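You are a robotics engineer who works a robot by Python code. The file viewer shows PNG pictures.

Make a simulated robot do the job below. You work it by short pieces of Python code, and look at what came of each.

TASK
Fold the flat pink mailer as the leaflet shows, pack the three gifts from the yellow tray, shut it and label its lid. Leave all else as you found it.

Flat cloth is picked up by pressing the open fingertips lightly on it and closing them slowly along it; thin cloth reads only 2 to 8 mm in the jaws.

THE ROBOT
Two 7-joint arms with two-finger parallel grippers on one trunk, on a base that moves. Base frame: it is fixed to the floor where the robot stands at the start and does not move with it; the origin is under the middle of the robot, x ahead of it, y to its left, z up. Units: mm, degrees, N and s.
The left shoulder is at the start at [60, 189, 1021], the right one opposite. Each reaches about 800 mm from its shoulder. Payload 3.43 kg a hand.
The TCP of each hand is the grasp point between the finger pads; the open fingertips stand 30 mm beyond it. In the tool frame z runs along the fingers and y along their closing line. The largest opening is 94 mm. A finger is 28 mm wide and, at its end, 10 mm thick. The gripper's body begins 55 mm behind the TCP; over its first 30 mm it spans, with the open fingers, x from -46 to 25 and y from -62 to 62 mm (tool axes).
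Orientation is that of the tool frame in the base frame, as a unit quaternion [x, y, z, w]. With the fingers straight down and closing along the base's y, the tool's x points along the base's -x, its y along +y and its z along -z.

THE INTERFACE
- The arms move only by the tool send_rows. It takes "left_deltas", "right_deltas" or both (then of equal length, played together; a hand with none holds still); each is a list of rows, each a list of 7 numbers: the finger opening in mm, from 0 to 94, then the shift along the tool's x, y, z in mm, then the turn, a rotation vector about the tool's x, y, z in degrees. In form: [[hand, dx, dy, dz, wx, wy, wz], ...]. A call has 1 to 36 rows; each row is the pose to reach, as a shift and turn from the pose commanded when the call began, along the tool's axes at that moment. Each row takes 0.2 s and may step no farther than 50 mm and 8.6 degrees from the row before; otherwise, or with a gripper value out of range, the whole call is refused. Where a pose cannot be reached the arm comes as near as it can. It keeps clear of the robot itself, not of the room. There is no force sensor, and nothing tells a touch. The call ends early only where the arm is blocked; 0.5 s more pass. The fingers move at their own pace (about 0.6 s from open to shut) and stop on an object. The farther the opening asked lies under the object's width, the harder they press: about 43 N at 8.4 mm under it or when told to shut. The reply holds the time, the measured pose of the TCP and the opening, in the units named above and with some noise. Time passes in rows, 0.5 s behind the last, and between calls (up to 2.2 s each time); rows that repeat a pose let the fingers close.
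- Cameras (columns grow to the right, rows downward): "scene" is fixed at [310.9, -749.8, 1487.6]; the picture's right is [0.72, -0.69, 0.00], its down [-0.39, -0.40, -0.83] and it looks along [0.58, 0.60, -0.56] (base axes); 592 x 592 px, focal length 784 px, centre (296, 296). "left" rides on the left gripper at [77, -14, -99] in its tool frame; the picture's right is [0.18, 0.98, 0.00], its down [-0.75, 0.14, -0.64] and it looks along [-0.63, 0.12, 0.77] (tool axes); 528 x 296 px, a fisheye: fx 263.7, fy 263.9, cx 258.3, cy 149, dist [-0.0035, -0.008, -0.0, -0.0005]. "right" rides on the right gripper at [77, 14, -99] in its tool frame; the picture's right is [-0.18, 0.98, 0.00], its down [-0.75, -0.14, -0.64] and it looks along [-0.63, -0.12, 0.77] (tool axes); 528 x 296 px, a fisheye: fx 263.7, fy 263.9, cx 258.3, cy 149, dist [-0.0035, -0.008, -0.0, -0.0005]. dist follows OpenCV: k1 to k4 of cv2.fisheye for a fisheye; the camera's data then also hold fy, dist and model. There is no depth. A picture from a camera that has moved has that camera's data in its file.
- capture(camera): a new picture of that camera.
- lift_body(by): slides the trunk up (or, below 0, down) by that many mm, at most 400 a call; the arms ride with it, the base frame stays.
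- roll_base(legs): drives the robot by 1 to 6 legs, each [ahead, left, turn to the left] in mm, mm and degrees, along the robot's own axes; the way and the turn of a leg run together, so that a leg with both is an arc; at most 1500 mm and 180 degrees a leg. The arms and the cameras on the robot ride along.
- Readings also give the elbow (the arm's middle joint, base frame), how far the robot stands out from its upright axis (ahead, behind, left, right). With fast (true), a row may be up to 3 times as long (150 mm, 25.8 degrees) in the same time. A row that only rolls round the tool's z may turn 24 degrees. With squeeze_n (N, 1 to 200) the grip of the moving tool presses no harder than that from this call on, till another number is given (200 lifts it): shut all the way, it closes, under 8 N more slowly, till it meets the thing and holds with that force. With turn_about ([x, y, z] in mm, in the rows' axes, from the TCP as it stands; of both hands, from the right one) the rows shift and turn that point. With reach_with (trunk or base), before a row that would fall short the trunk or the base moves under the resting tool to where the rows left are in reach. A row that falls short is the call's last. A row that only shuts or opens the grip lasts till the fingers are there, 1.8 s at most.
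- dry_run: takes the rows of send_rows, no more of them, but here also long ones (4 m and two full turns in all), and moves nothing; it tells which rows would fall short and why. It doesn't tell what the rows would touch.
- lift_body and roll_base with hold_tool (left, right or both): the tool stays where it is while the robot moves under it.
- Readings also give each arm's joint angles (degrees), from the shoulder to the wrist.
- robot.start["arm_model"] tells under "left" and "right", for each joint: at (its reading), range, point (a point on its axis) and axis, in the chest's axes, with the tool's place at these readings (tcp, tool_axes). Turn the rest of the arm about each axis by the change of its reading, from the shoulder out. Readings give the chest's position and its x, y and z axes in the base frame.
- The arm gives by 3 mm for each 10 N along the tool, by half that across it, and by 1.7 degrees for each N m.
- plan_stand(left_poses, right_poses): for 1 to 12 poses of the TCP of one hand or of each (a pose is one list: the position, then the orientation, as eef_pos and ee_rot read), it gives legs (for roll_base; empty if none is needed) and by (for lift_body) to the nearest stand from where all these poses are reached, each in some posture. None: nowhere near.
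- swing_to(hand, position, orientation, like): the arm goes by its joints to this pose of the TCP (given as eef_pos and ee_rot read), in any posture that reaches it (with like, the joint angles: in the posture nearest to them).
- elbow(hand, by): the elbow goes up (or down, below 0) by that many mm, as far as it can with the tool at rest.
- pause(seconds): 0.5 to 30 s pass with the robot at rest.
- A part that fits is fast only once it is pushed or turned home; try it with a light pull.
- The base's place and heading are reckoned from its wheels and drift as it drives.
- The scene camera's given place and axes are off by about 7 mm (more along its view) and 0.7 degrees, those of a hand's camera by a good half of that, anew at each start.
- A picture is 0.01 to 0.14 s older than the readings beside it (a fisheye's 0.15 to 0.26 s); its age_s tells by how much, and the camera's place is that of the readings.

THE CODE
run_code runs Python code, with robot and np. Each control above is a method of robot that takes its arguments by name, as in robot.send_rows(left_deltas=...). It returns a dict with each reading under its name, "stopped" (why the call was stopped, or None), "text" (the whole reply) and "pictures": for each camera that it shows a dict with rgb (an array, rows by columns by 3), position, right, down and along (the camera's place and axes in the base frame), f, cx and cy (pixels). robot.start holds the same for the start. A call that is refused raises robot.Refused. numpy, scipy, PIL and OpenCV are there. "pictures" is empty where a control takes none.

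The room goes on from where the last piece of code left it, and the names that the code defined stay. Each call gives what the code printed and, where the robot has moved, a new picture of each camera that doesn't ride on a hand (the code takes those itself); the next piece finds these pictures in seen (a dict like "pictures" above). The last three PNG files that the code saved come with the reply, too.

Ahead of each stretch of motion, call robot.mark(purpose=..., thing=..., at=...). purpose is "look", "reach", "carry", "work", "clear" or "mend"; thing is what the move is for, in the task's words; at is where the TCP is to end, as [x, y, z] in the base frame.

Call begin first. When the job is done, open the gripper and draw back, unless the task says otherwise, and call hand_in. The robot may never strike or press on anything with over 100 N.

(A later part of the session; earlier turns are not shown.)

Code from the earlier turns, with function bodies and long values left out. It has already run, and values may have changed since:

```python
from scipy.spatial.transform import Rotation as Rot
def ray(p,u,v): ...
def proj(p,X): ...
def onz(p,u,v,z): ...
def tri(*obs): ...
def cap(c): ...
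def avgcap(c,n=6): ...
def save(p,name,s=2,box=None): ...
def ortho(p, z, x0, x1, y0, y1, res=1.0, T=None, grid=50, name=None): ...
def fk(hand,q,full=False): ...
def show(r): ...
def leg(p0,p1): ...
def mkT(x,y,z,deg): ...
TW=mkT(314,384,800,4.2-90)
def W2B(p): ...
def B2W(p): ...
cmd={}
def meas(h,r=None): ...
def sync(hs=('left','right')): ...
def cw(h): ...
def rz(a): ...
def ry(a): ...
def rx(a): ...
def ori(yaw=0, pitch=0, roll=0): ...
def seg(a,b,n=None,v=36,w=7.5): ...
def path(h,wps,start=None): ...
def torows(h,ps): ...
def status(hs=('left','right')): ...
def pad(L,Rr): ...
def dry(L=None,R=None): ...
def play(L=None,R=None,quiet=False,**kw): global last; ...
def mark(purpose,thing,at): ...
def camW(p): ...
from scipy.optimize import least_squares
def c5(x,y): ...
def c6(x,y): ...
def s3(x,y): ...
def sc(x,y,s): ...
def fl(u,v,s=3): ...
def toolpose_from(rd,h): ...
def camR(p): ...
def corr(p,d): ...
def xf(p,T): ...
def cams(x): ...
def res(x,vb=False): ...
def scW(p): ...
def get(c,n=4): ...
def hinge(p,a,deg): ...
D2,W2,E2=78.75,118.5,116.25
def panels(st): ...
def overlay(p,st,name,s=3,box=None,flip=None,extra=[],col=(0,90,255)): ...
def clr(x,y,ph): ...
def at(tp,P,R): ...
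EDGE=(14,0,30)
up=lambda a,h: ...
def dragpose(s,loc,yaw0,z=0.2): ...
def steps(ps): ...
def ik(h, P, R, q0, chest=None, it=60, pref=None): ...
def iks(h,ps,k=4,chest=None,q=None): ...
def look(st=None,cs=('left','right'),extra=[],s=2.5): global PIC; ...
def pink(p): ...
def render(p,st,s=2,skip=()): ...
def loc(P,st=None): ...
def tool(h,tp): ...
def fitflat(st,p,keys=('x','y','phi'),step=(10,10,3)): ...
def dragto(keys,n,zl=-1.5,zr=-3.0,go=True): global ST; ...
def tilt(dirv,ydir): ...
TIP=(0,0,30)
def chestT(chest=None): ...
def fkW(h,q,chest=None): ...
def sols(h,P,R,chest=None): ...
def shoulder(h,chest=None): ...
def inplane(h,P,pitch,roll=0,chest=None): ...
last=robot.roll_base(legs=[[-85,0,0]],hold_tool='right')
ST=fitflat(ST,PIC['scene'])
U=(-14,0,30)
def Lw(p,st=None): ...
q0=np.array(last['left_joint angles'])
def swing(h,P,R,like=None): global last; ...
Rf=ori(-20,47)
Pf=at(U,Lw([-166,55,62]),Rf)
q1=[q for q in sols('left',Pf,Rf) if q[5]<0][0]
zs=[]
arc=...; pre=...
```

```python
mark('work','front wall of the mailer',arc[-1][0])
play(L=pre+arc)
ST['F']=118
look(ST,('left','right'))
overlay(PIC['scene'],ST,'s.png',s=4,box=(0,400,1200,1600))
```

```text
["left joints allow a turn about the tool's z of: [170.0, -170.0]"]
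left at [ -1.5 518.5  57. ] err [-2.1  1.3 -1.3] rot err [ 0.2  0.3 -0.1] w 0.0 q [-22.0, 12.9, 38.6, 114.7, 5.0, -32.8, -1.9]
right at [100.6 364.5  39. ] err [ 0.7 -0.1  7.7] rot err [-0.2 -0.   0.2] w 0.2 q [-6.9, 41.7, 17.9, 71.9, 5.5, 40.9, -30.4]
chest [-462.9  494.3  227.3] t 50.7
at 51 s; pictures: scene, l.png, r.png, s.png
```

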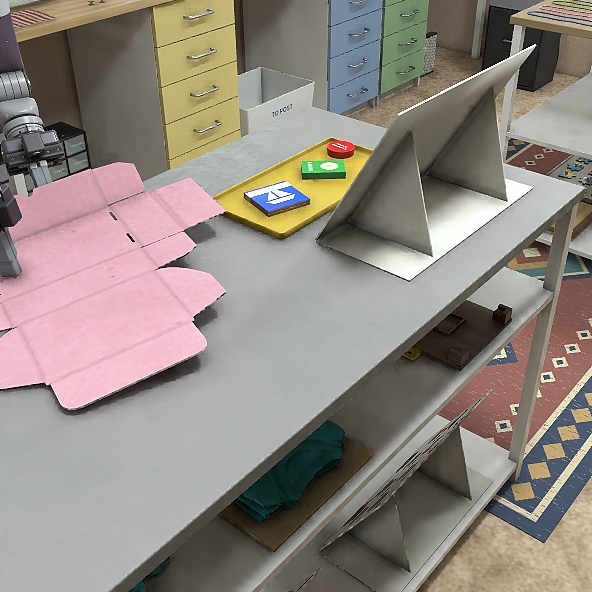

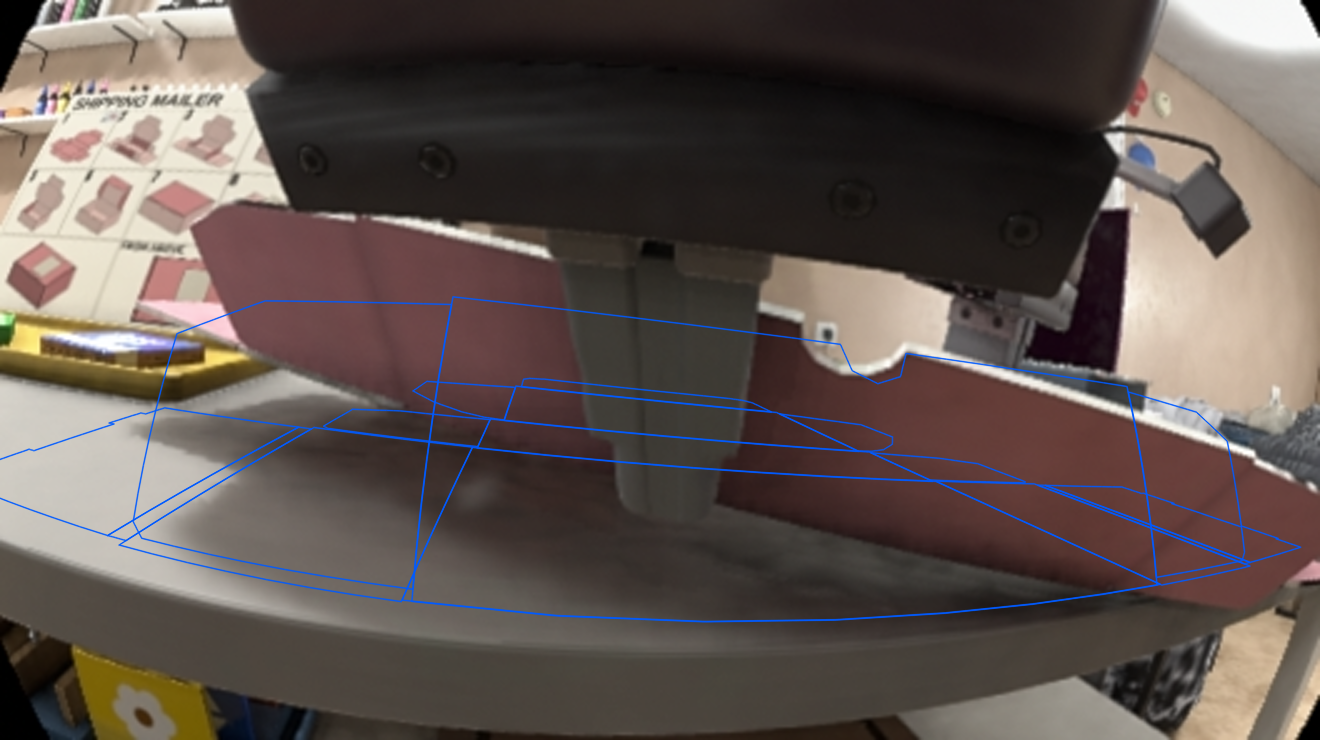

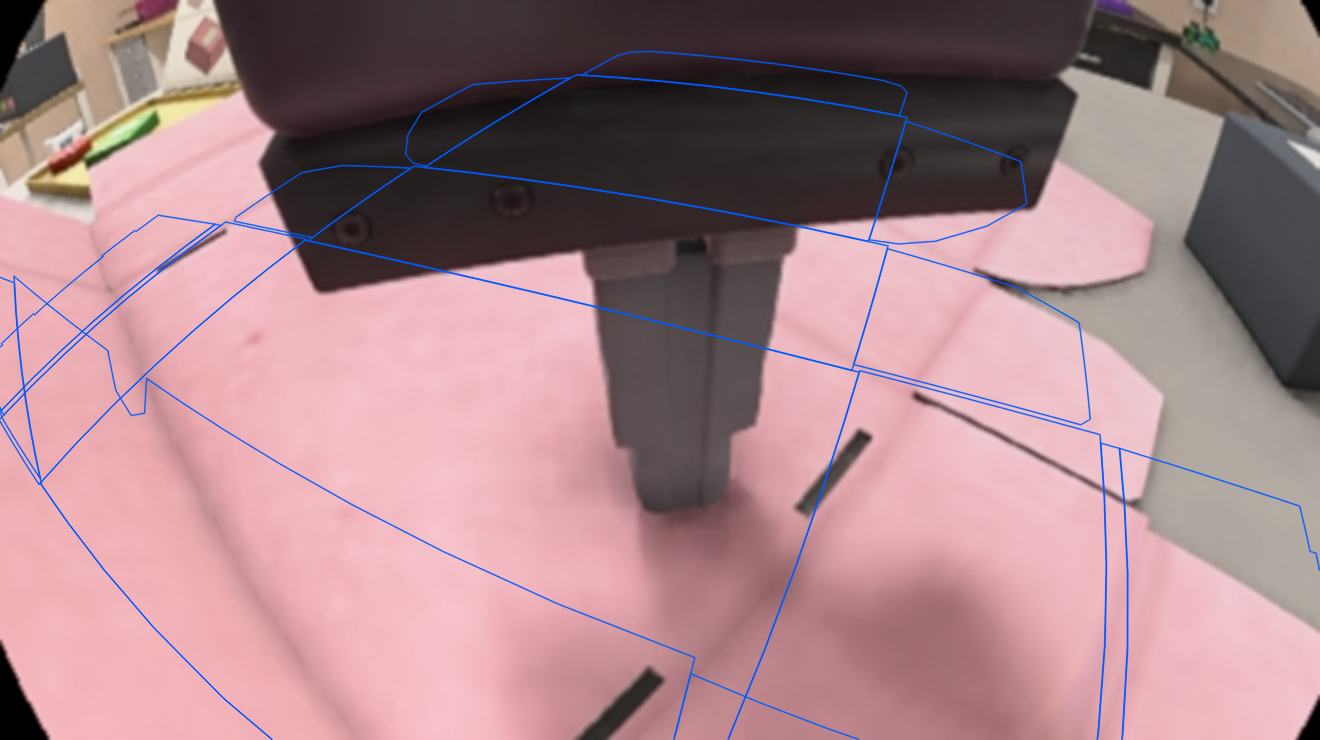

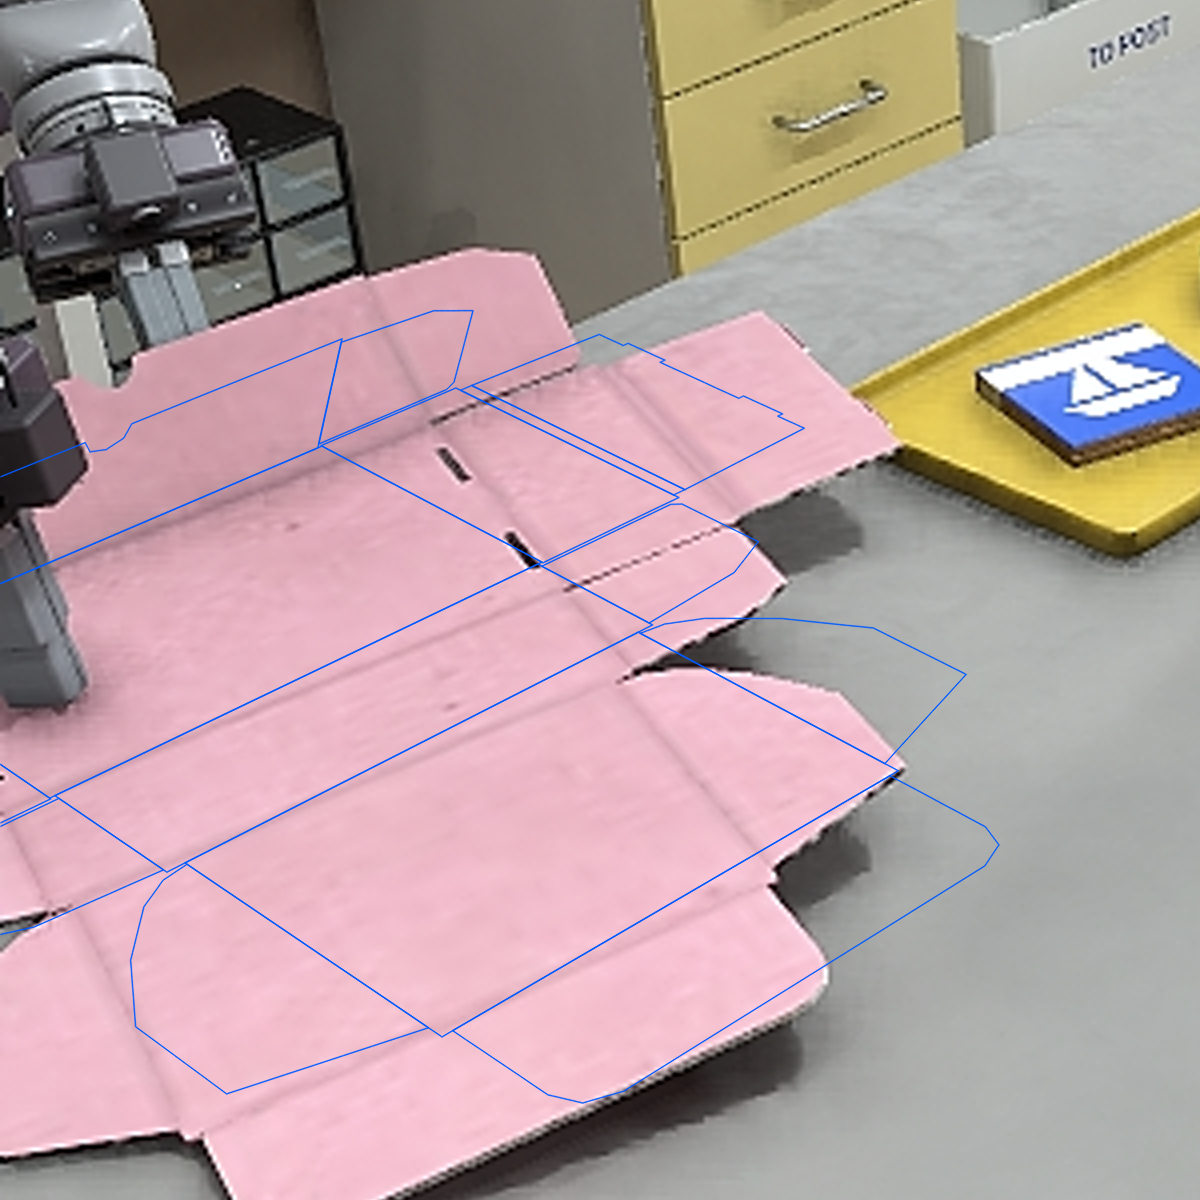

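```python
POLY={k:v[:,:2].copy() for k,v in panels(dict(x=0,y=0,phi=0)).items()}
def frames(st):
    g=lambda k:st.get(k,0.)
    T=mkT(st['x'],st['y'],st.get('z',1.6),st['phi'])@hinge((0,0),(0,-1,0),g('pit'))@hinge((0,0),(1,0,0),g('rol')); P={'base':T}
    P['F']=T@hinge((-D2,0),(0,1,0),g('F')); P['B']=T@hinge((D2,0),(0,-1,0),g('B'))
    P['lid']=P['B']@hinge((153.7,0),(0,-1,0),g('lid')); P['tuck']=P['lid']@hinge((307.5,0),(0,-1,0),g('tuck'))
    for s,n in((1,'L'),(-1,'R')):
        for k in'FB': P['e'+k+n]=P[k]@hinge((0,s*E2),(s,0,0),g('e'+k+n))
        P['o'+n]=T@hinge((0,s*W2),(s,0,0),g('o'+n)); P['s'+n]=P['o'+n]@hinge((0,s*194.5),(s,0,0),g('s'+n))
        P['i'+n]=P['s'+n]@hinge((0,s*201),(s,0,0),g('i'+n)); P['d'+n]=P['lid']@hinge((0,s*108.5),(s,0,0),g('d'+n))
    return P
def panels(st):
    return {k:np.c_[POLY[k],np.zeros(len(POLY[k]))]@T[:3,:3].T+T[:3,3] for k,T in frames(st).items()}
def pw(st,k,p):
    T=frames(st)[k]; return T[:3,:3]@np.array([*p,0.][:3],float)+T[:3,3]
def fitpts(st,keys,obs,prior=0.02):
    v0=np.array([st.get(k,0.) for k in keys],float)
    def rs(v):
        s=dict(st); s.update(zip(keys,v)); Fr=frames(s)
        return np.concatenate([proj(PIC[c],Fr[k][:3,:3]@np.array([*p,0.])+Fr[k][:3,3])[0]-uv for c,k,p,uv in obs]+[(v-v0)*prior])
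    o=least_squares(rs,v0,loss='soft_l1'); s=dict(st); s.update(zip(keys,[round(float(a),1) for a in o.x]))
    print(s,'res',np.linalg.norm(o.fun[:2*len(obs)].reshape(-1,2),axis=1)); return s
def S4(x,y,ox=0,oy=400,s=4): return ((x+ox)/s-.5,(y+oy)/s-.5)
def H(x,y,s=2.5): return fl(x,y,s)
ob=[('scene','iL',(-73,275.5),S4(762,311)),('scene','iL',(73,275.5),S4(903,445)),('scene','base',(-42,112.3),S4(453,465)),('scene','base',(42,112.3),S4(523,549)),
('scene','base',(-40,39),S4(292,526)),('scene','dL',(278,175),S4(904,768)),('scene','eFL',(-135,191.5),S4(536,256)),('scene','F',(-153.7,116.25),S4(364,275)),('scene','F',(-153.7,11),S4(134,354)),
('scene','lid',(307.5,108.5),S4(776,880)),('scene','lid',(307.5,-108.5),S4(186,1140)),('scene','B',(153.7,110),S4(620,681)),
('right','base',(42,-112.3),H(833,472)),('right','base',(79.5,-117),H(914,395)),('right','base',(-40,39),H(252,338)),('left','F',(-153.7,11),H(803,315)),('left','F',(-153.7,-11),H(908,350))]
ST.update(F=40,rol=8,phi=-15)
ST=fitpts(ST,['x','y','z','phi','pit','rol','F','B','lid','oL'],ob)
ST['oR']=ST['rol']
overlay(PIC['scene'],ST,'s.png',s=4,box=(0,400,1200,1700)); overlay(PIC['left'],ST,'l.png',s=2.5)
print({k:v[:,2].round() for k,v in panels(ST).items() if k in('base','B','lid','dL','tuck','iL','eBL','dR','eBR')})
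```

```text
{'x': 115.6, 'y': 446.9, 'phi': -20.1, 'z': 18.7, 'F': 45.5, 'rol': 6.6, 'pit': 0.3, 'B': -3.2, 'lid': 3.7, 'oL': -0.1} res [1.1 1.4 0.6 0.8 0.5 2.3 0.9 0.3 0.6 1.7 0.4 0.6 1.  1.8 0.3 1.6 1.3]
{'base': array([ 5.,  5., 33., 32.]), 'B': array([ 6., 32., 29.,  2.]), 'lid': array([ 3., 28., 30.,  5.]), 'tuck': array([ 6., 29., 30., 30., 28.,  9.,  7.,  6.]), 'eBL': array([32., 41., 41., 38., 35., 29.]), 'iL': array([41., 42., 50., 50., 51., 51., 50., 50., 50., 50., 50., 50.]), 'dL': array([28., 29., 31., 34., 36., 37., 30.]), 'eBR': array([ 6., -3., -3., -6., -4.,  2.]), 'dR': array([ 3.,  2.,  0., -2., -4., -3.,  5.])}
at 51 s; pictures: s.png, l.png
```

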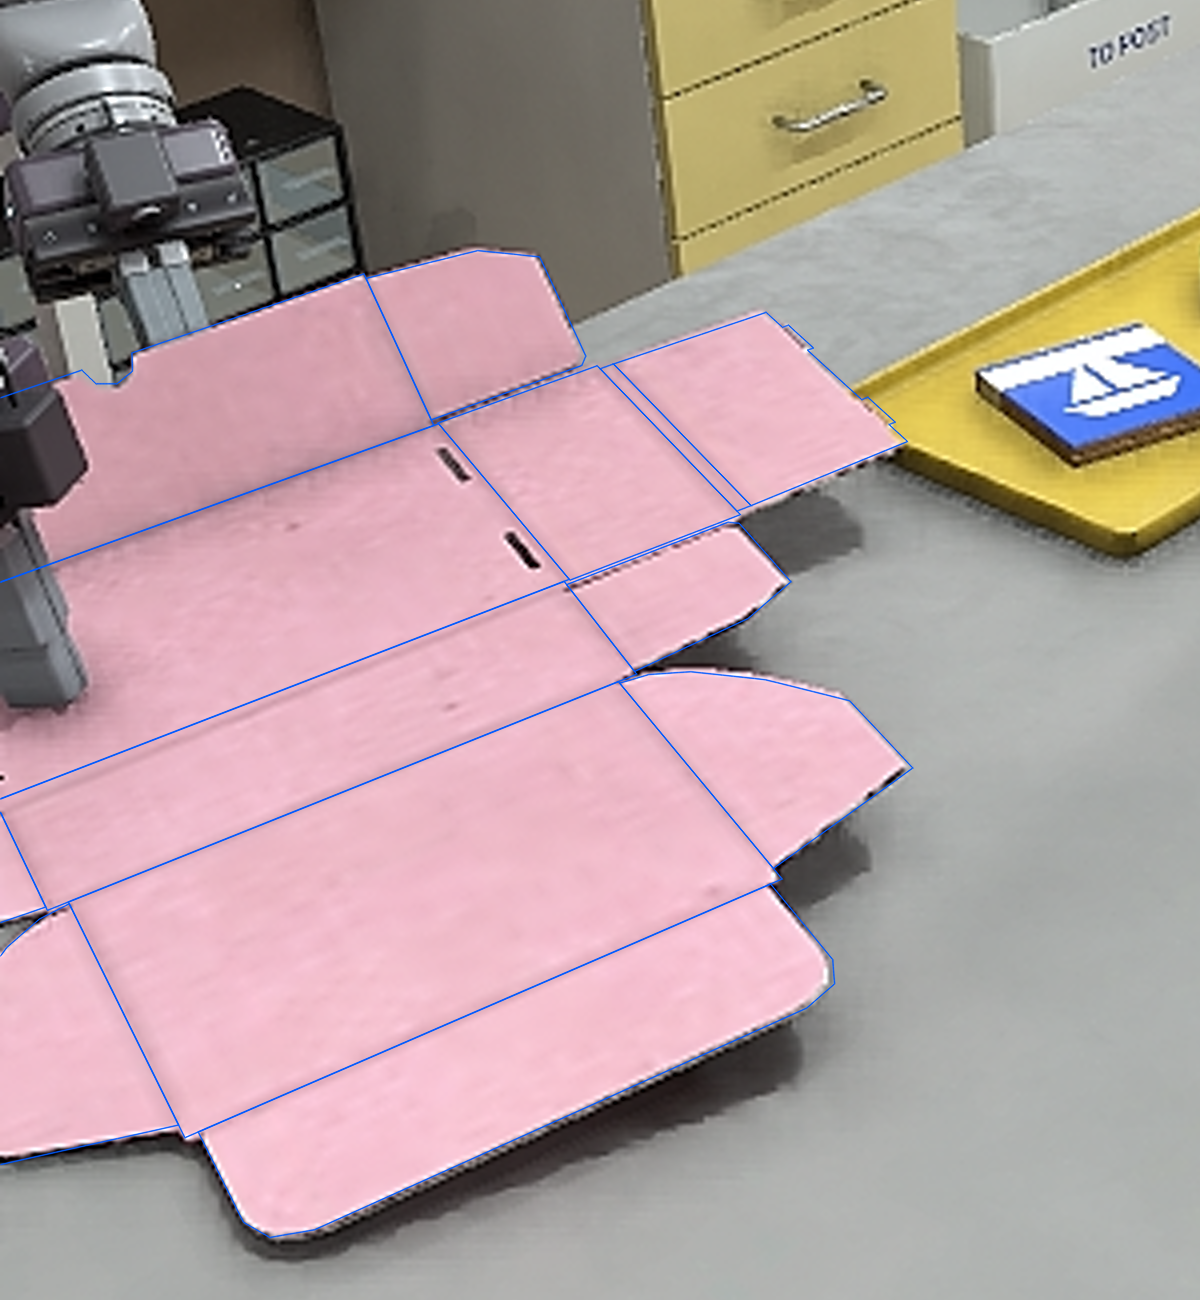

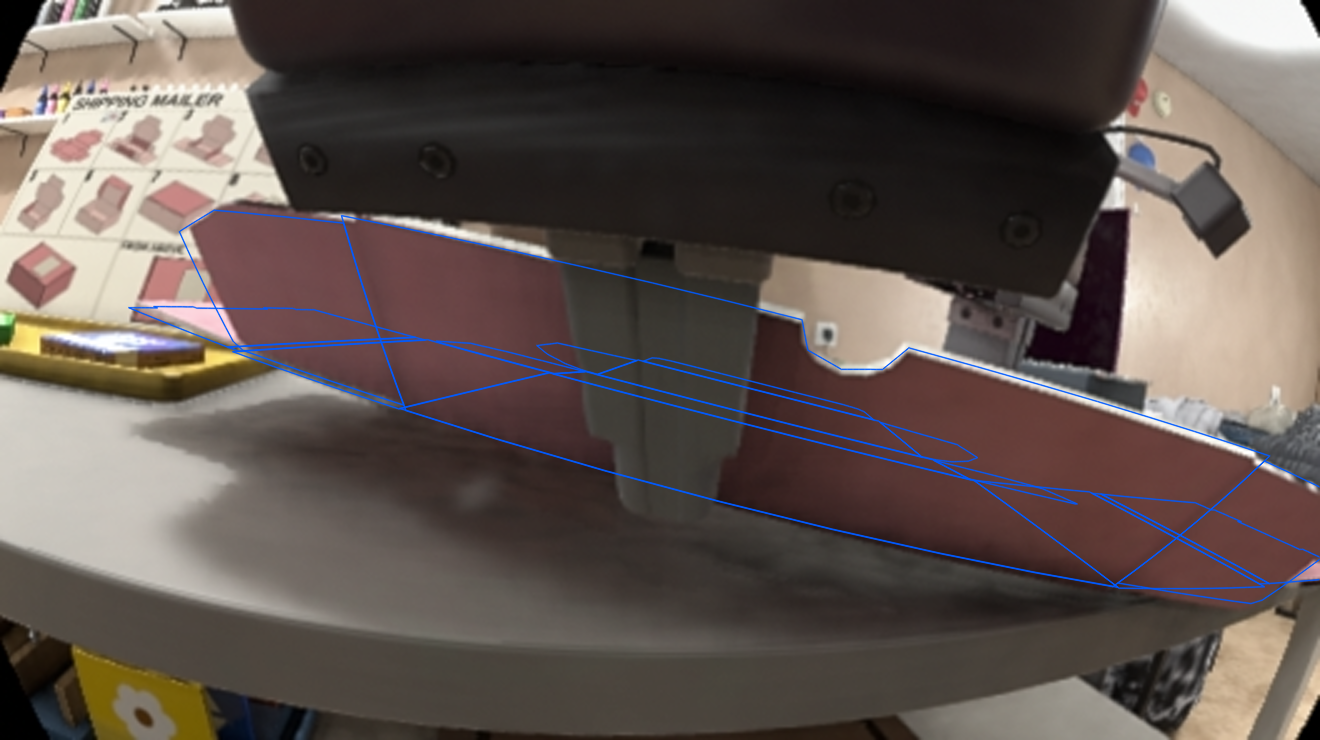

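```python
print(tool('left',U),loc(tool('left',U)),loc(tool('right',EDGE)),clr(ST['x'],ST['y'],ST['phi']))
u=loc(tool('left',U))
Lp=path('left',[(at(U,Lw([u[0]-12,u[1],29]),Rf),Rf,0,3),(at(U,Lw([u[0]-30,u[1]-10,23]),Rf),Rf,0,2)])
Rh=ori(12,12); Ph=at(EDGE,Lw([0,-35,-3.5]),Rh)
Rp=path('right',[(None,None,0,3),(cw('right')[0]+[0,3,15],None,0,2),(Ph+[0,0,18],Rh,0,2),(Ph,Rh,0,3)])
dry(Lp,Rp)
mark('mend','pink mailer',Ph)
play(Lp,Rp)
ST.update(rol=0,pit=0,z=2.4,B=0,lid=0,oL=0,oR=0,F=35)
look(ST,('left','right'))
overlay(PIC['scene'],ST,'s.png',s=4,box=(0,400,1200,1700))
```

```text
[ 28.  507.7  46.6] [-103.2   27.    46.6] [  8.5 -90.    7.3] 3.0
10 rows: every row is in reach
Traceback (most recent call last):
  File "code38", line 9, in <module>
    play(Lp,Rp)
    ~~~~^^^^^^^
  File "code10", line 66, in play
    last=robot.send_rows(**a)
Refused: row 6 steps farther than a row can; nothing moved
at 51 s; pictures: scene
```

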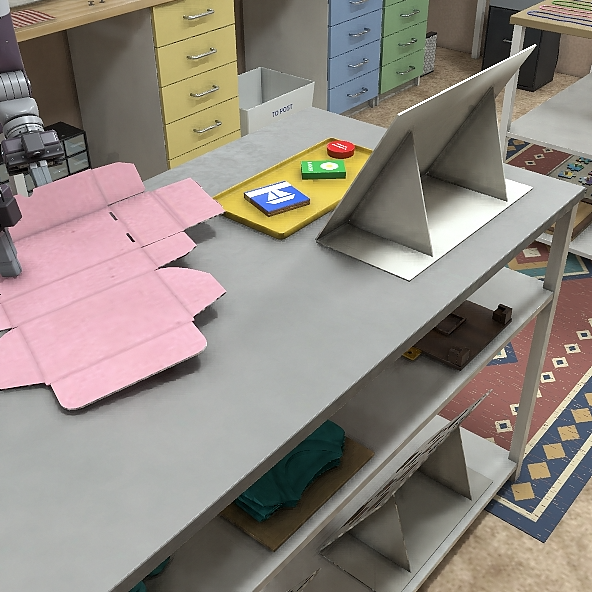

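```python
Rh=cw('right')[1]; print(np.degrees(np.arctan2(-Rh[0,1],Rh[1,1])))
Ph=at(EDGE,Lw([8,-35,-3.5]),Rh)
Lp=path('left',[(at(U,Lw([u[0]-12,u[1]+2,29]),Rf),Rf,0,3),(at(U,Lw([u[0]-30,u[1]+8,23]),Rf),Rf,0,2)])
Rp=path('right',[(None,None,0,3),(cw('right')[0]+[0,3,15],None,0,2),(Ph+[0,0,18],Rh,0,2),(Ph,Rh,0,3)])
mark('mend','pink mailer',Ph)
play(Lp,Rp)
ST.update(rol=0,pit=0,z=2.4,B=0,lid=0,oL=0,oR=0,F=35)
look(ST,('left','right'))
overlay(PIC['scene'],ST,'s.png',s=4,box=(0,400,1200,1700))
```

```text
31.599999999999994
["left joints allow a turn about the tool's z of: [170.0, -170.0]", "right joints allow a turn about the tool's z of: [190.0, -140.0]"]
left at [-28.8 537.2  33.9] err [-1.8  0.8  0.7] rot err [ 0.2  0.2 -0. ] w 0.0 q [-20.8, 12.9, 43.6, 118.0, 2.8, -41.3, -0.5]
right at [119.1 414.6  34.8] err [ 0.  -1.6  6.5] rot err [-0.1  0.6  0.1] w 0.2 q [-12.4, 48.1, 14.8, 64.4, 4.3, 45.2, -23.8]
chest [-463.4  494.4  227.5] t 53.0
at 53 s; pictures: scene, l.png, r.png, s.png
```

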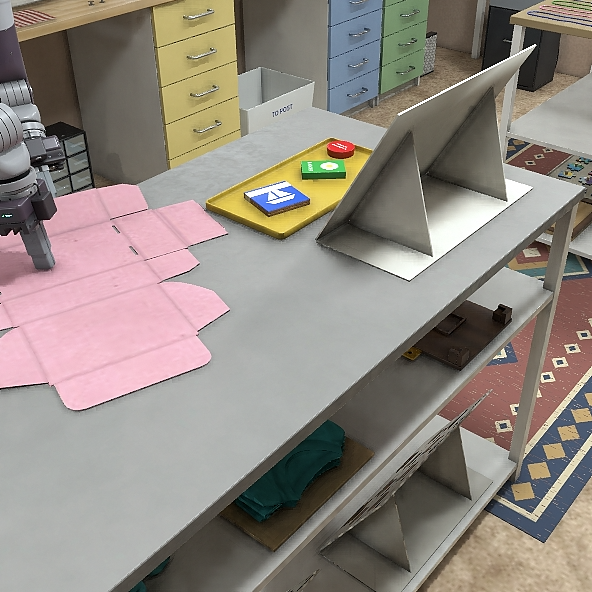

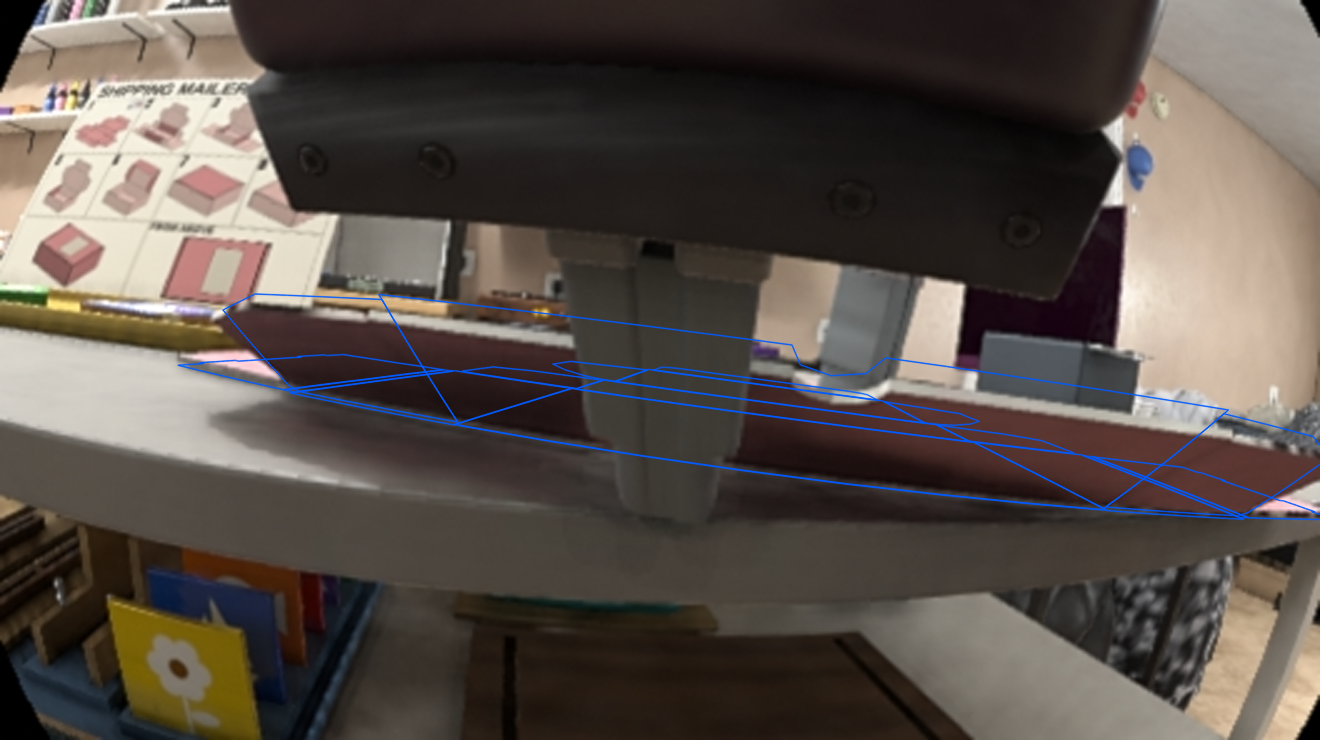

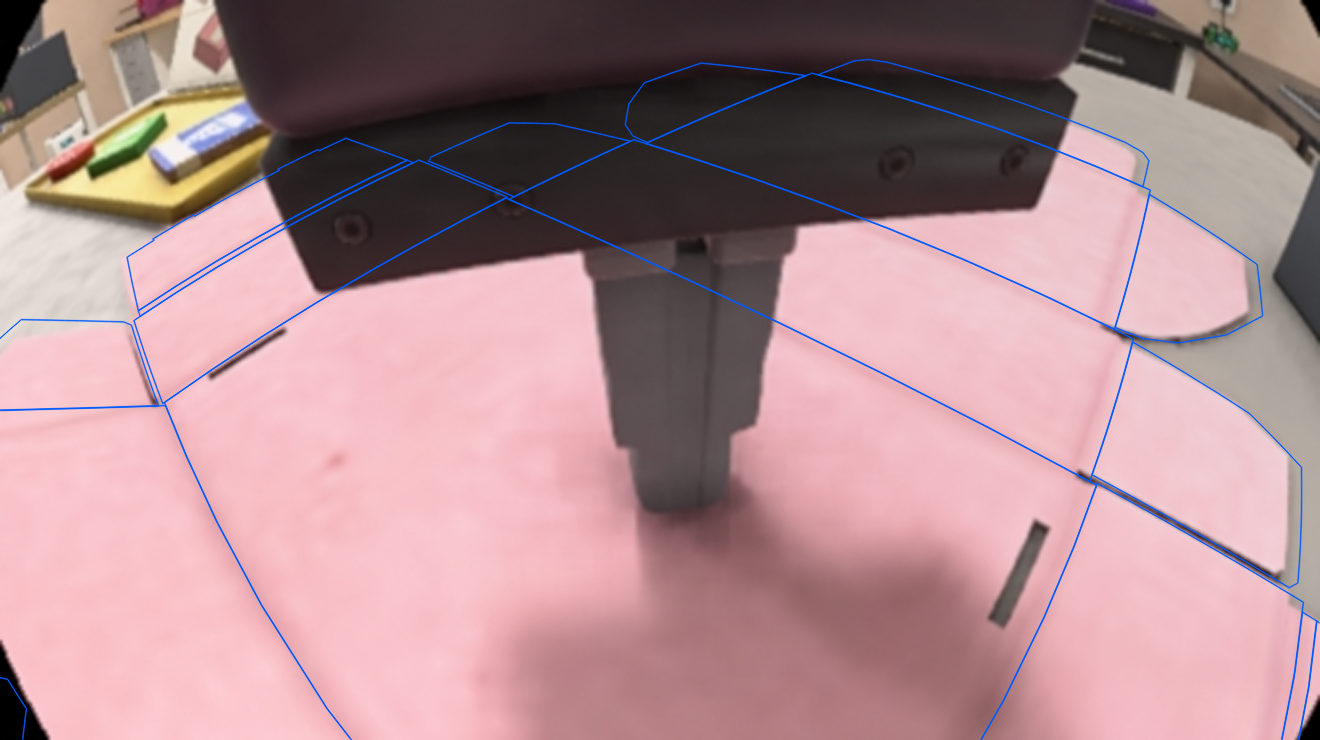

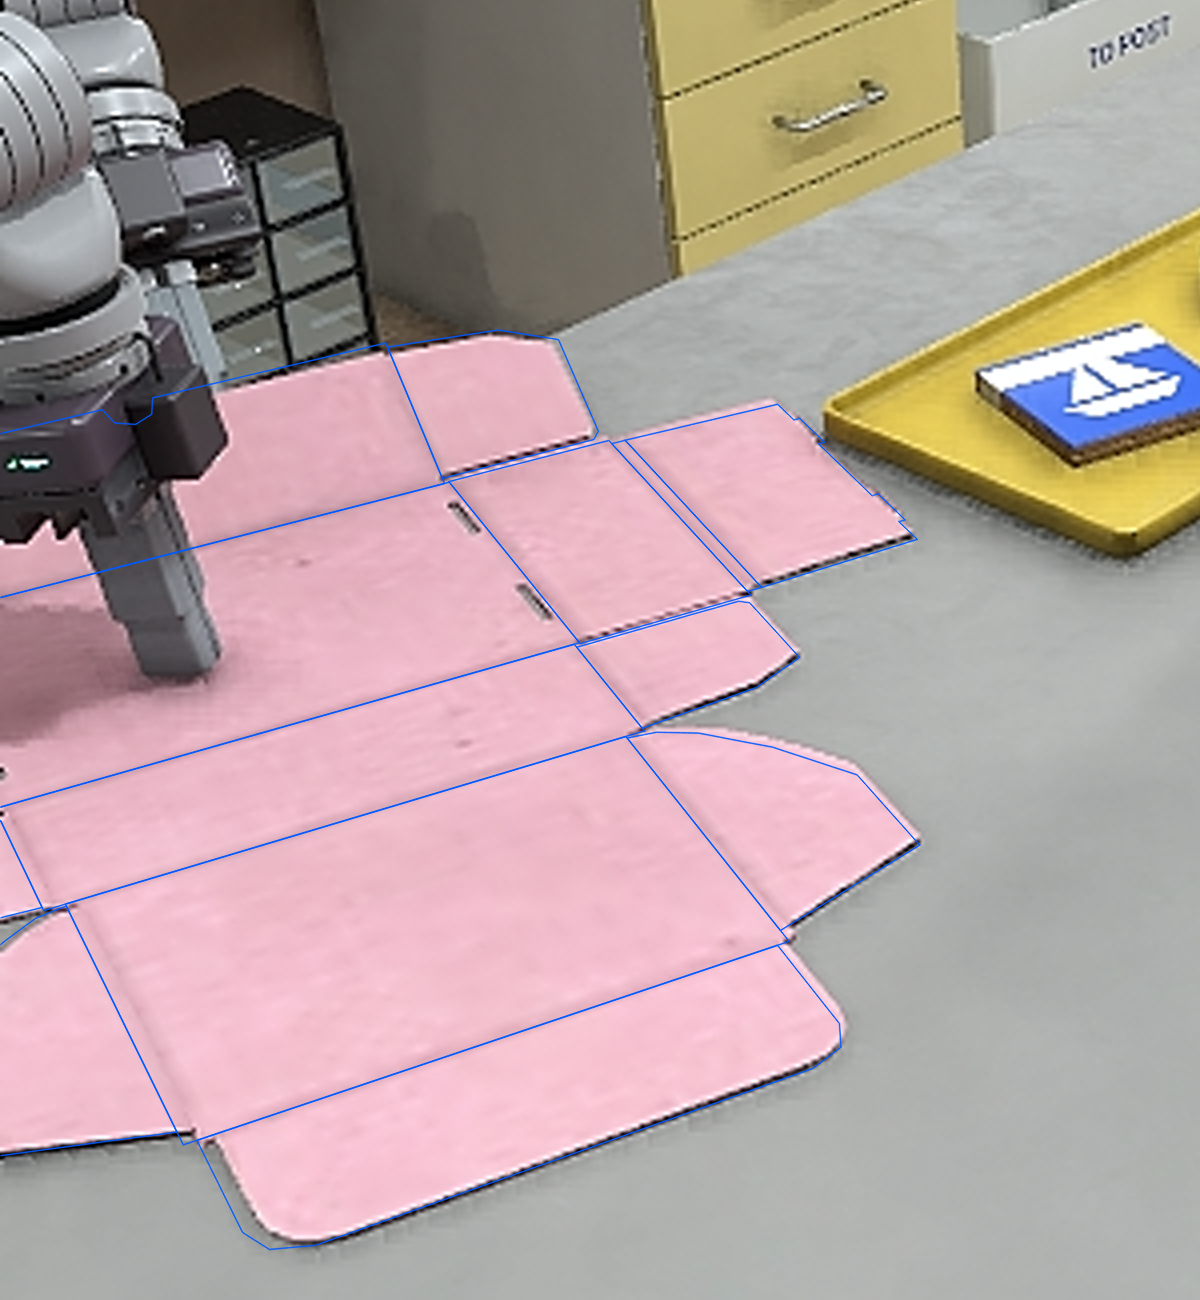

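```python
ob=[('scene','iL',(-73,275.5),S4(772,399)),('scene','iL',(73,275.5),S4(912,537)),('scene','base',(-42,112.3),S4(464,517)),('scene','base',(42,112.3),S4(534,601)),
('scene','dL',(278,175),S4(921,840)),('scene','eFL',(-135,191.5),S4(557,342)),('scene','lid',(307.5,-108.5),S4(196,1140)),
('right','base',(42,-112.3),H(1019,574)),('right','base',(-40,39),H(334,460)),('left','F',(-153.7,11),H(793,377)),('left','F',(-153.7,-11),H(890,382))]
ST=fitpts(ST,['x','y','phi','F'],ob)
def arcF(th,r=58,y=38,R=Rf): return (at(U,Lw([-D2-r*np.cos(np.radians(th)),y,1.5+r*np.sin(np.radians(th))]),R),R,0.)
arc=[arcF(t) for t in np.linspace(32,113,10)]
dry(arc)
mark('work','front wall of the mailer',arc[-1][0])
play(L=arc)
ST['F']=114
look(ST,('left','right'))
overlay(PIC['scene'],ST,'s.png',s=4,box=(0,400,1200,1700))
```

```text
{'x': 114.5, 'y': 448.6, 'phi': -19.4, 'z': 2.4, 'F': 29.7, 'rol': 0, 'pit': 0, 'B': 0, 'lid': 0, 'oL': 0, 'oR': 0} res [0.6 1.5 0.2 0.4 1.5 0.8 0.4 3.3 2.9 1.9 1.4]
10 rows: every row is in reach
["left joints allow a turn about the tool's z of: [170.0, -170.0]"]
left at [ 45.5 514.6  63.2] err [ 0.9  0.8 -1.9] rot err [ 0.2  0.2 -0. ] w 0.0 q [-19.3, 17.9, 34.9, 106.6, 1.5, -26.2, -0.8]
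right at [120.6 415.1  34.8] err [ 1.6 -1.1  6.5] rot err [-0.2  0.1  0. ] w 0.2 q [-12.3, 48.1, 14.8, 64.3, 4.2, 45.0, -23.8]
chest [-463.3  494.1  227.4] t 55.4
at 55 s; pictures: scene, l.png, r.png, s.png
```

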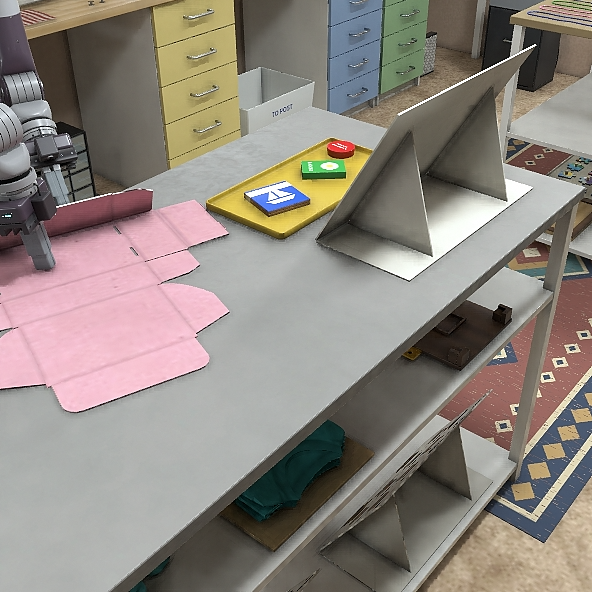

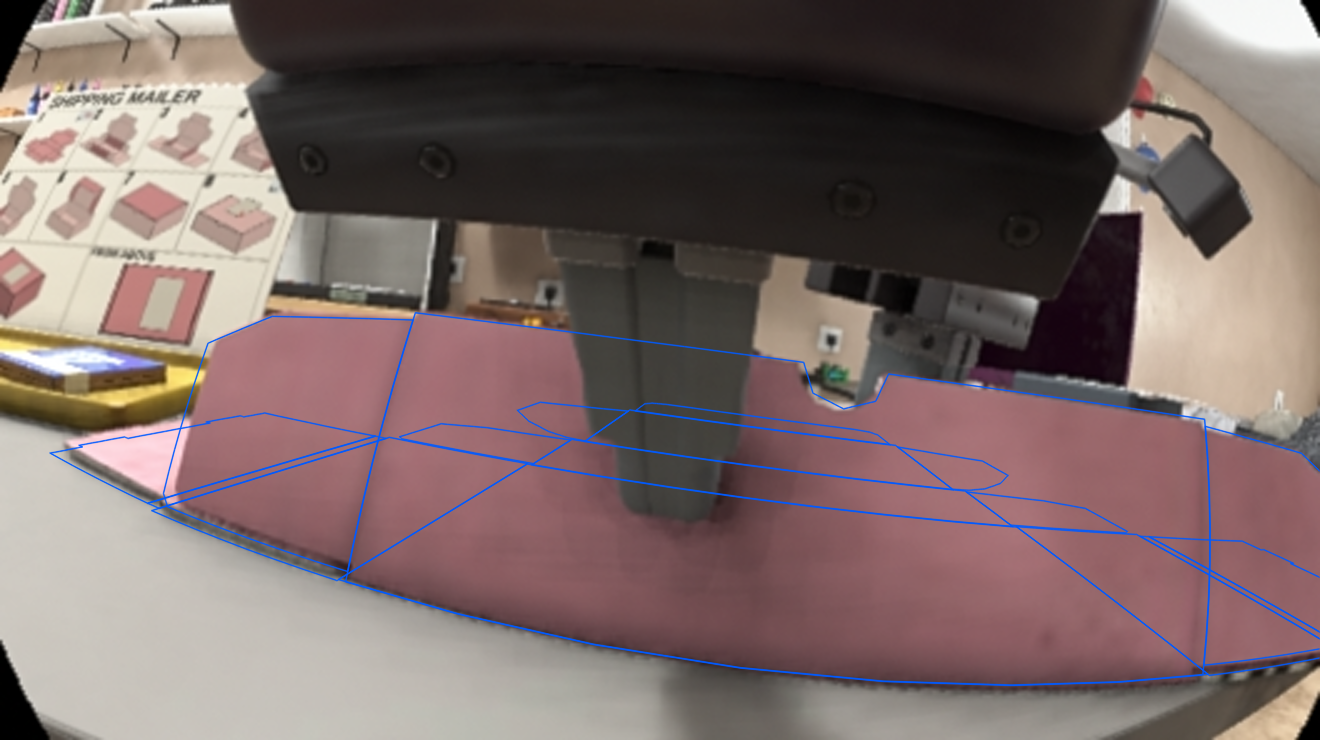

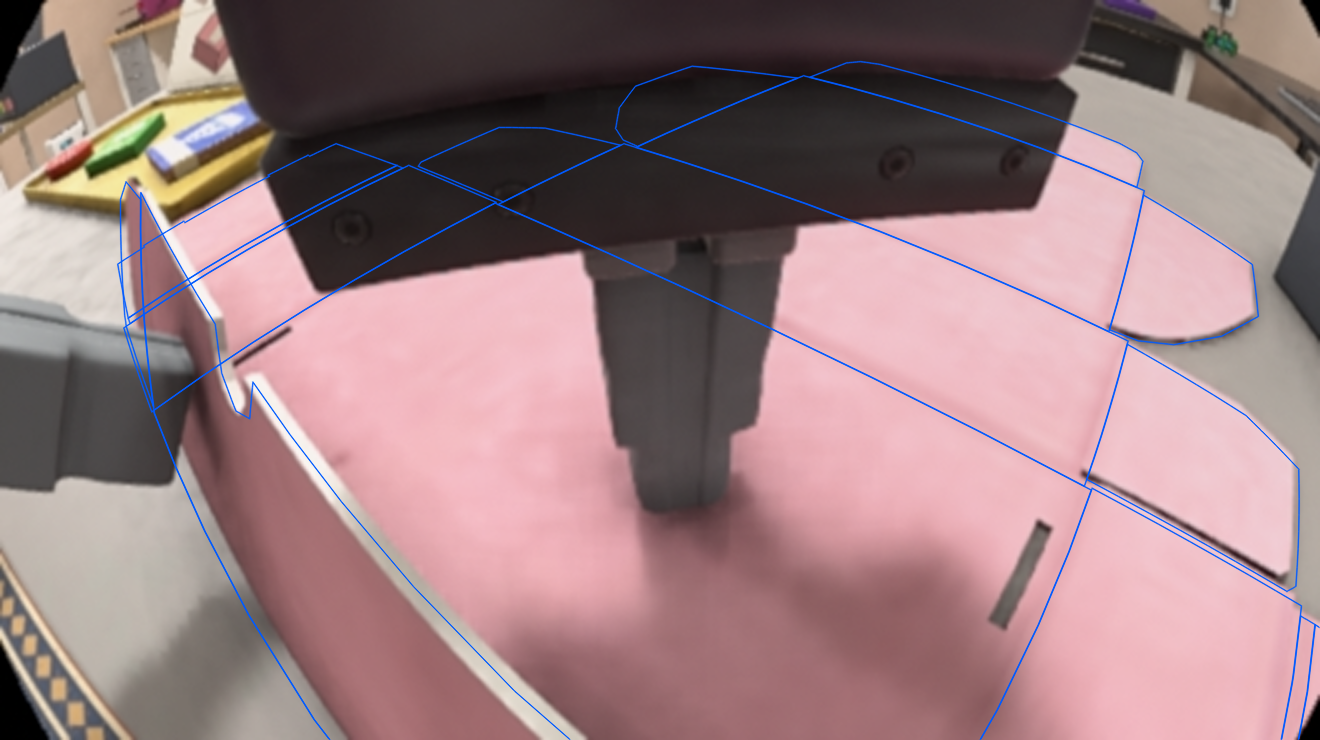

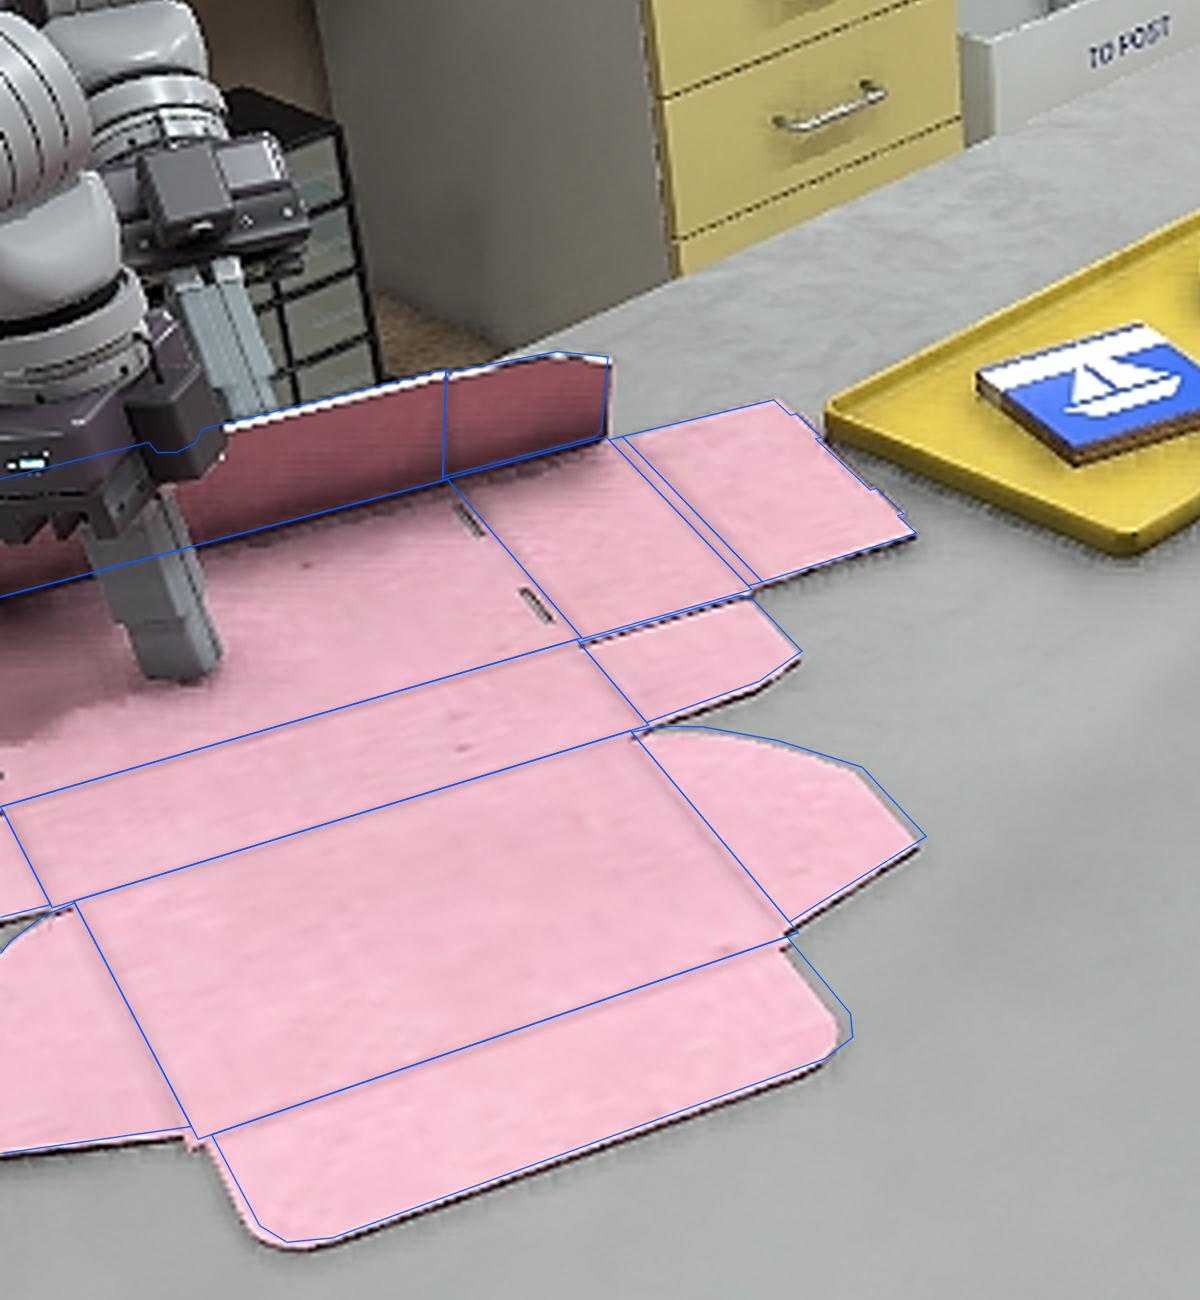

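```python
P=at(U,Lw([-112,70,70]),Rf)
mark('clear','front wall of the mailer',P)
play(L=path('left',[(at(U,Lw([-85,42,60]),Rf),Rf,0,2),(P,Rf,0,2)]))
ST.update(F=96,x=115.5,phi=-19.8)
look(ST,('left','right'))
overlay(PIC['scene'],ST,'s.png',s=4,box=(0,400,1200,1700))
```

```text
["left joints allow a turn about the tool's z of: [180.0, -170.0]"]
left at [  2.5 564.3  81.1] err [0.  1.7 0.9] rot err [ 0.   0.  -0.2] w 0.0 q [-12.6, 7.7, 37.5, 118.5, -8.2, -30.7, 3.1]
right at [120.6 415.2  34.8] err [ 1.6 -1.   6.5] rot err [-0.2  0.1  0. ] w 0.2 q [-12.3, 48.1, 14.8, 64.4, 4.2, 45.0, -23.8]
chest [-463.   494.3  227.4] t 56.7
at 57 s; pictures: scene, l.png, r.png, s.png
```

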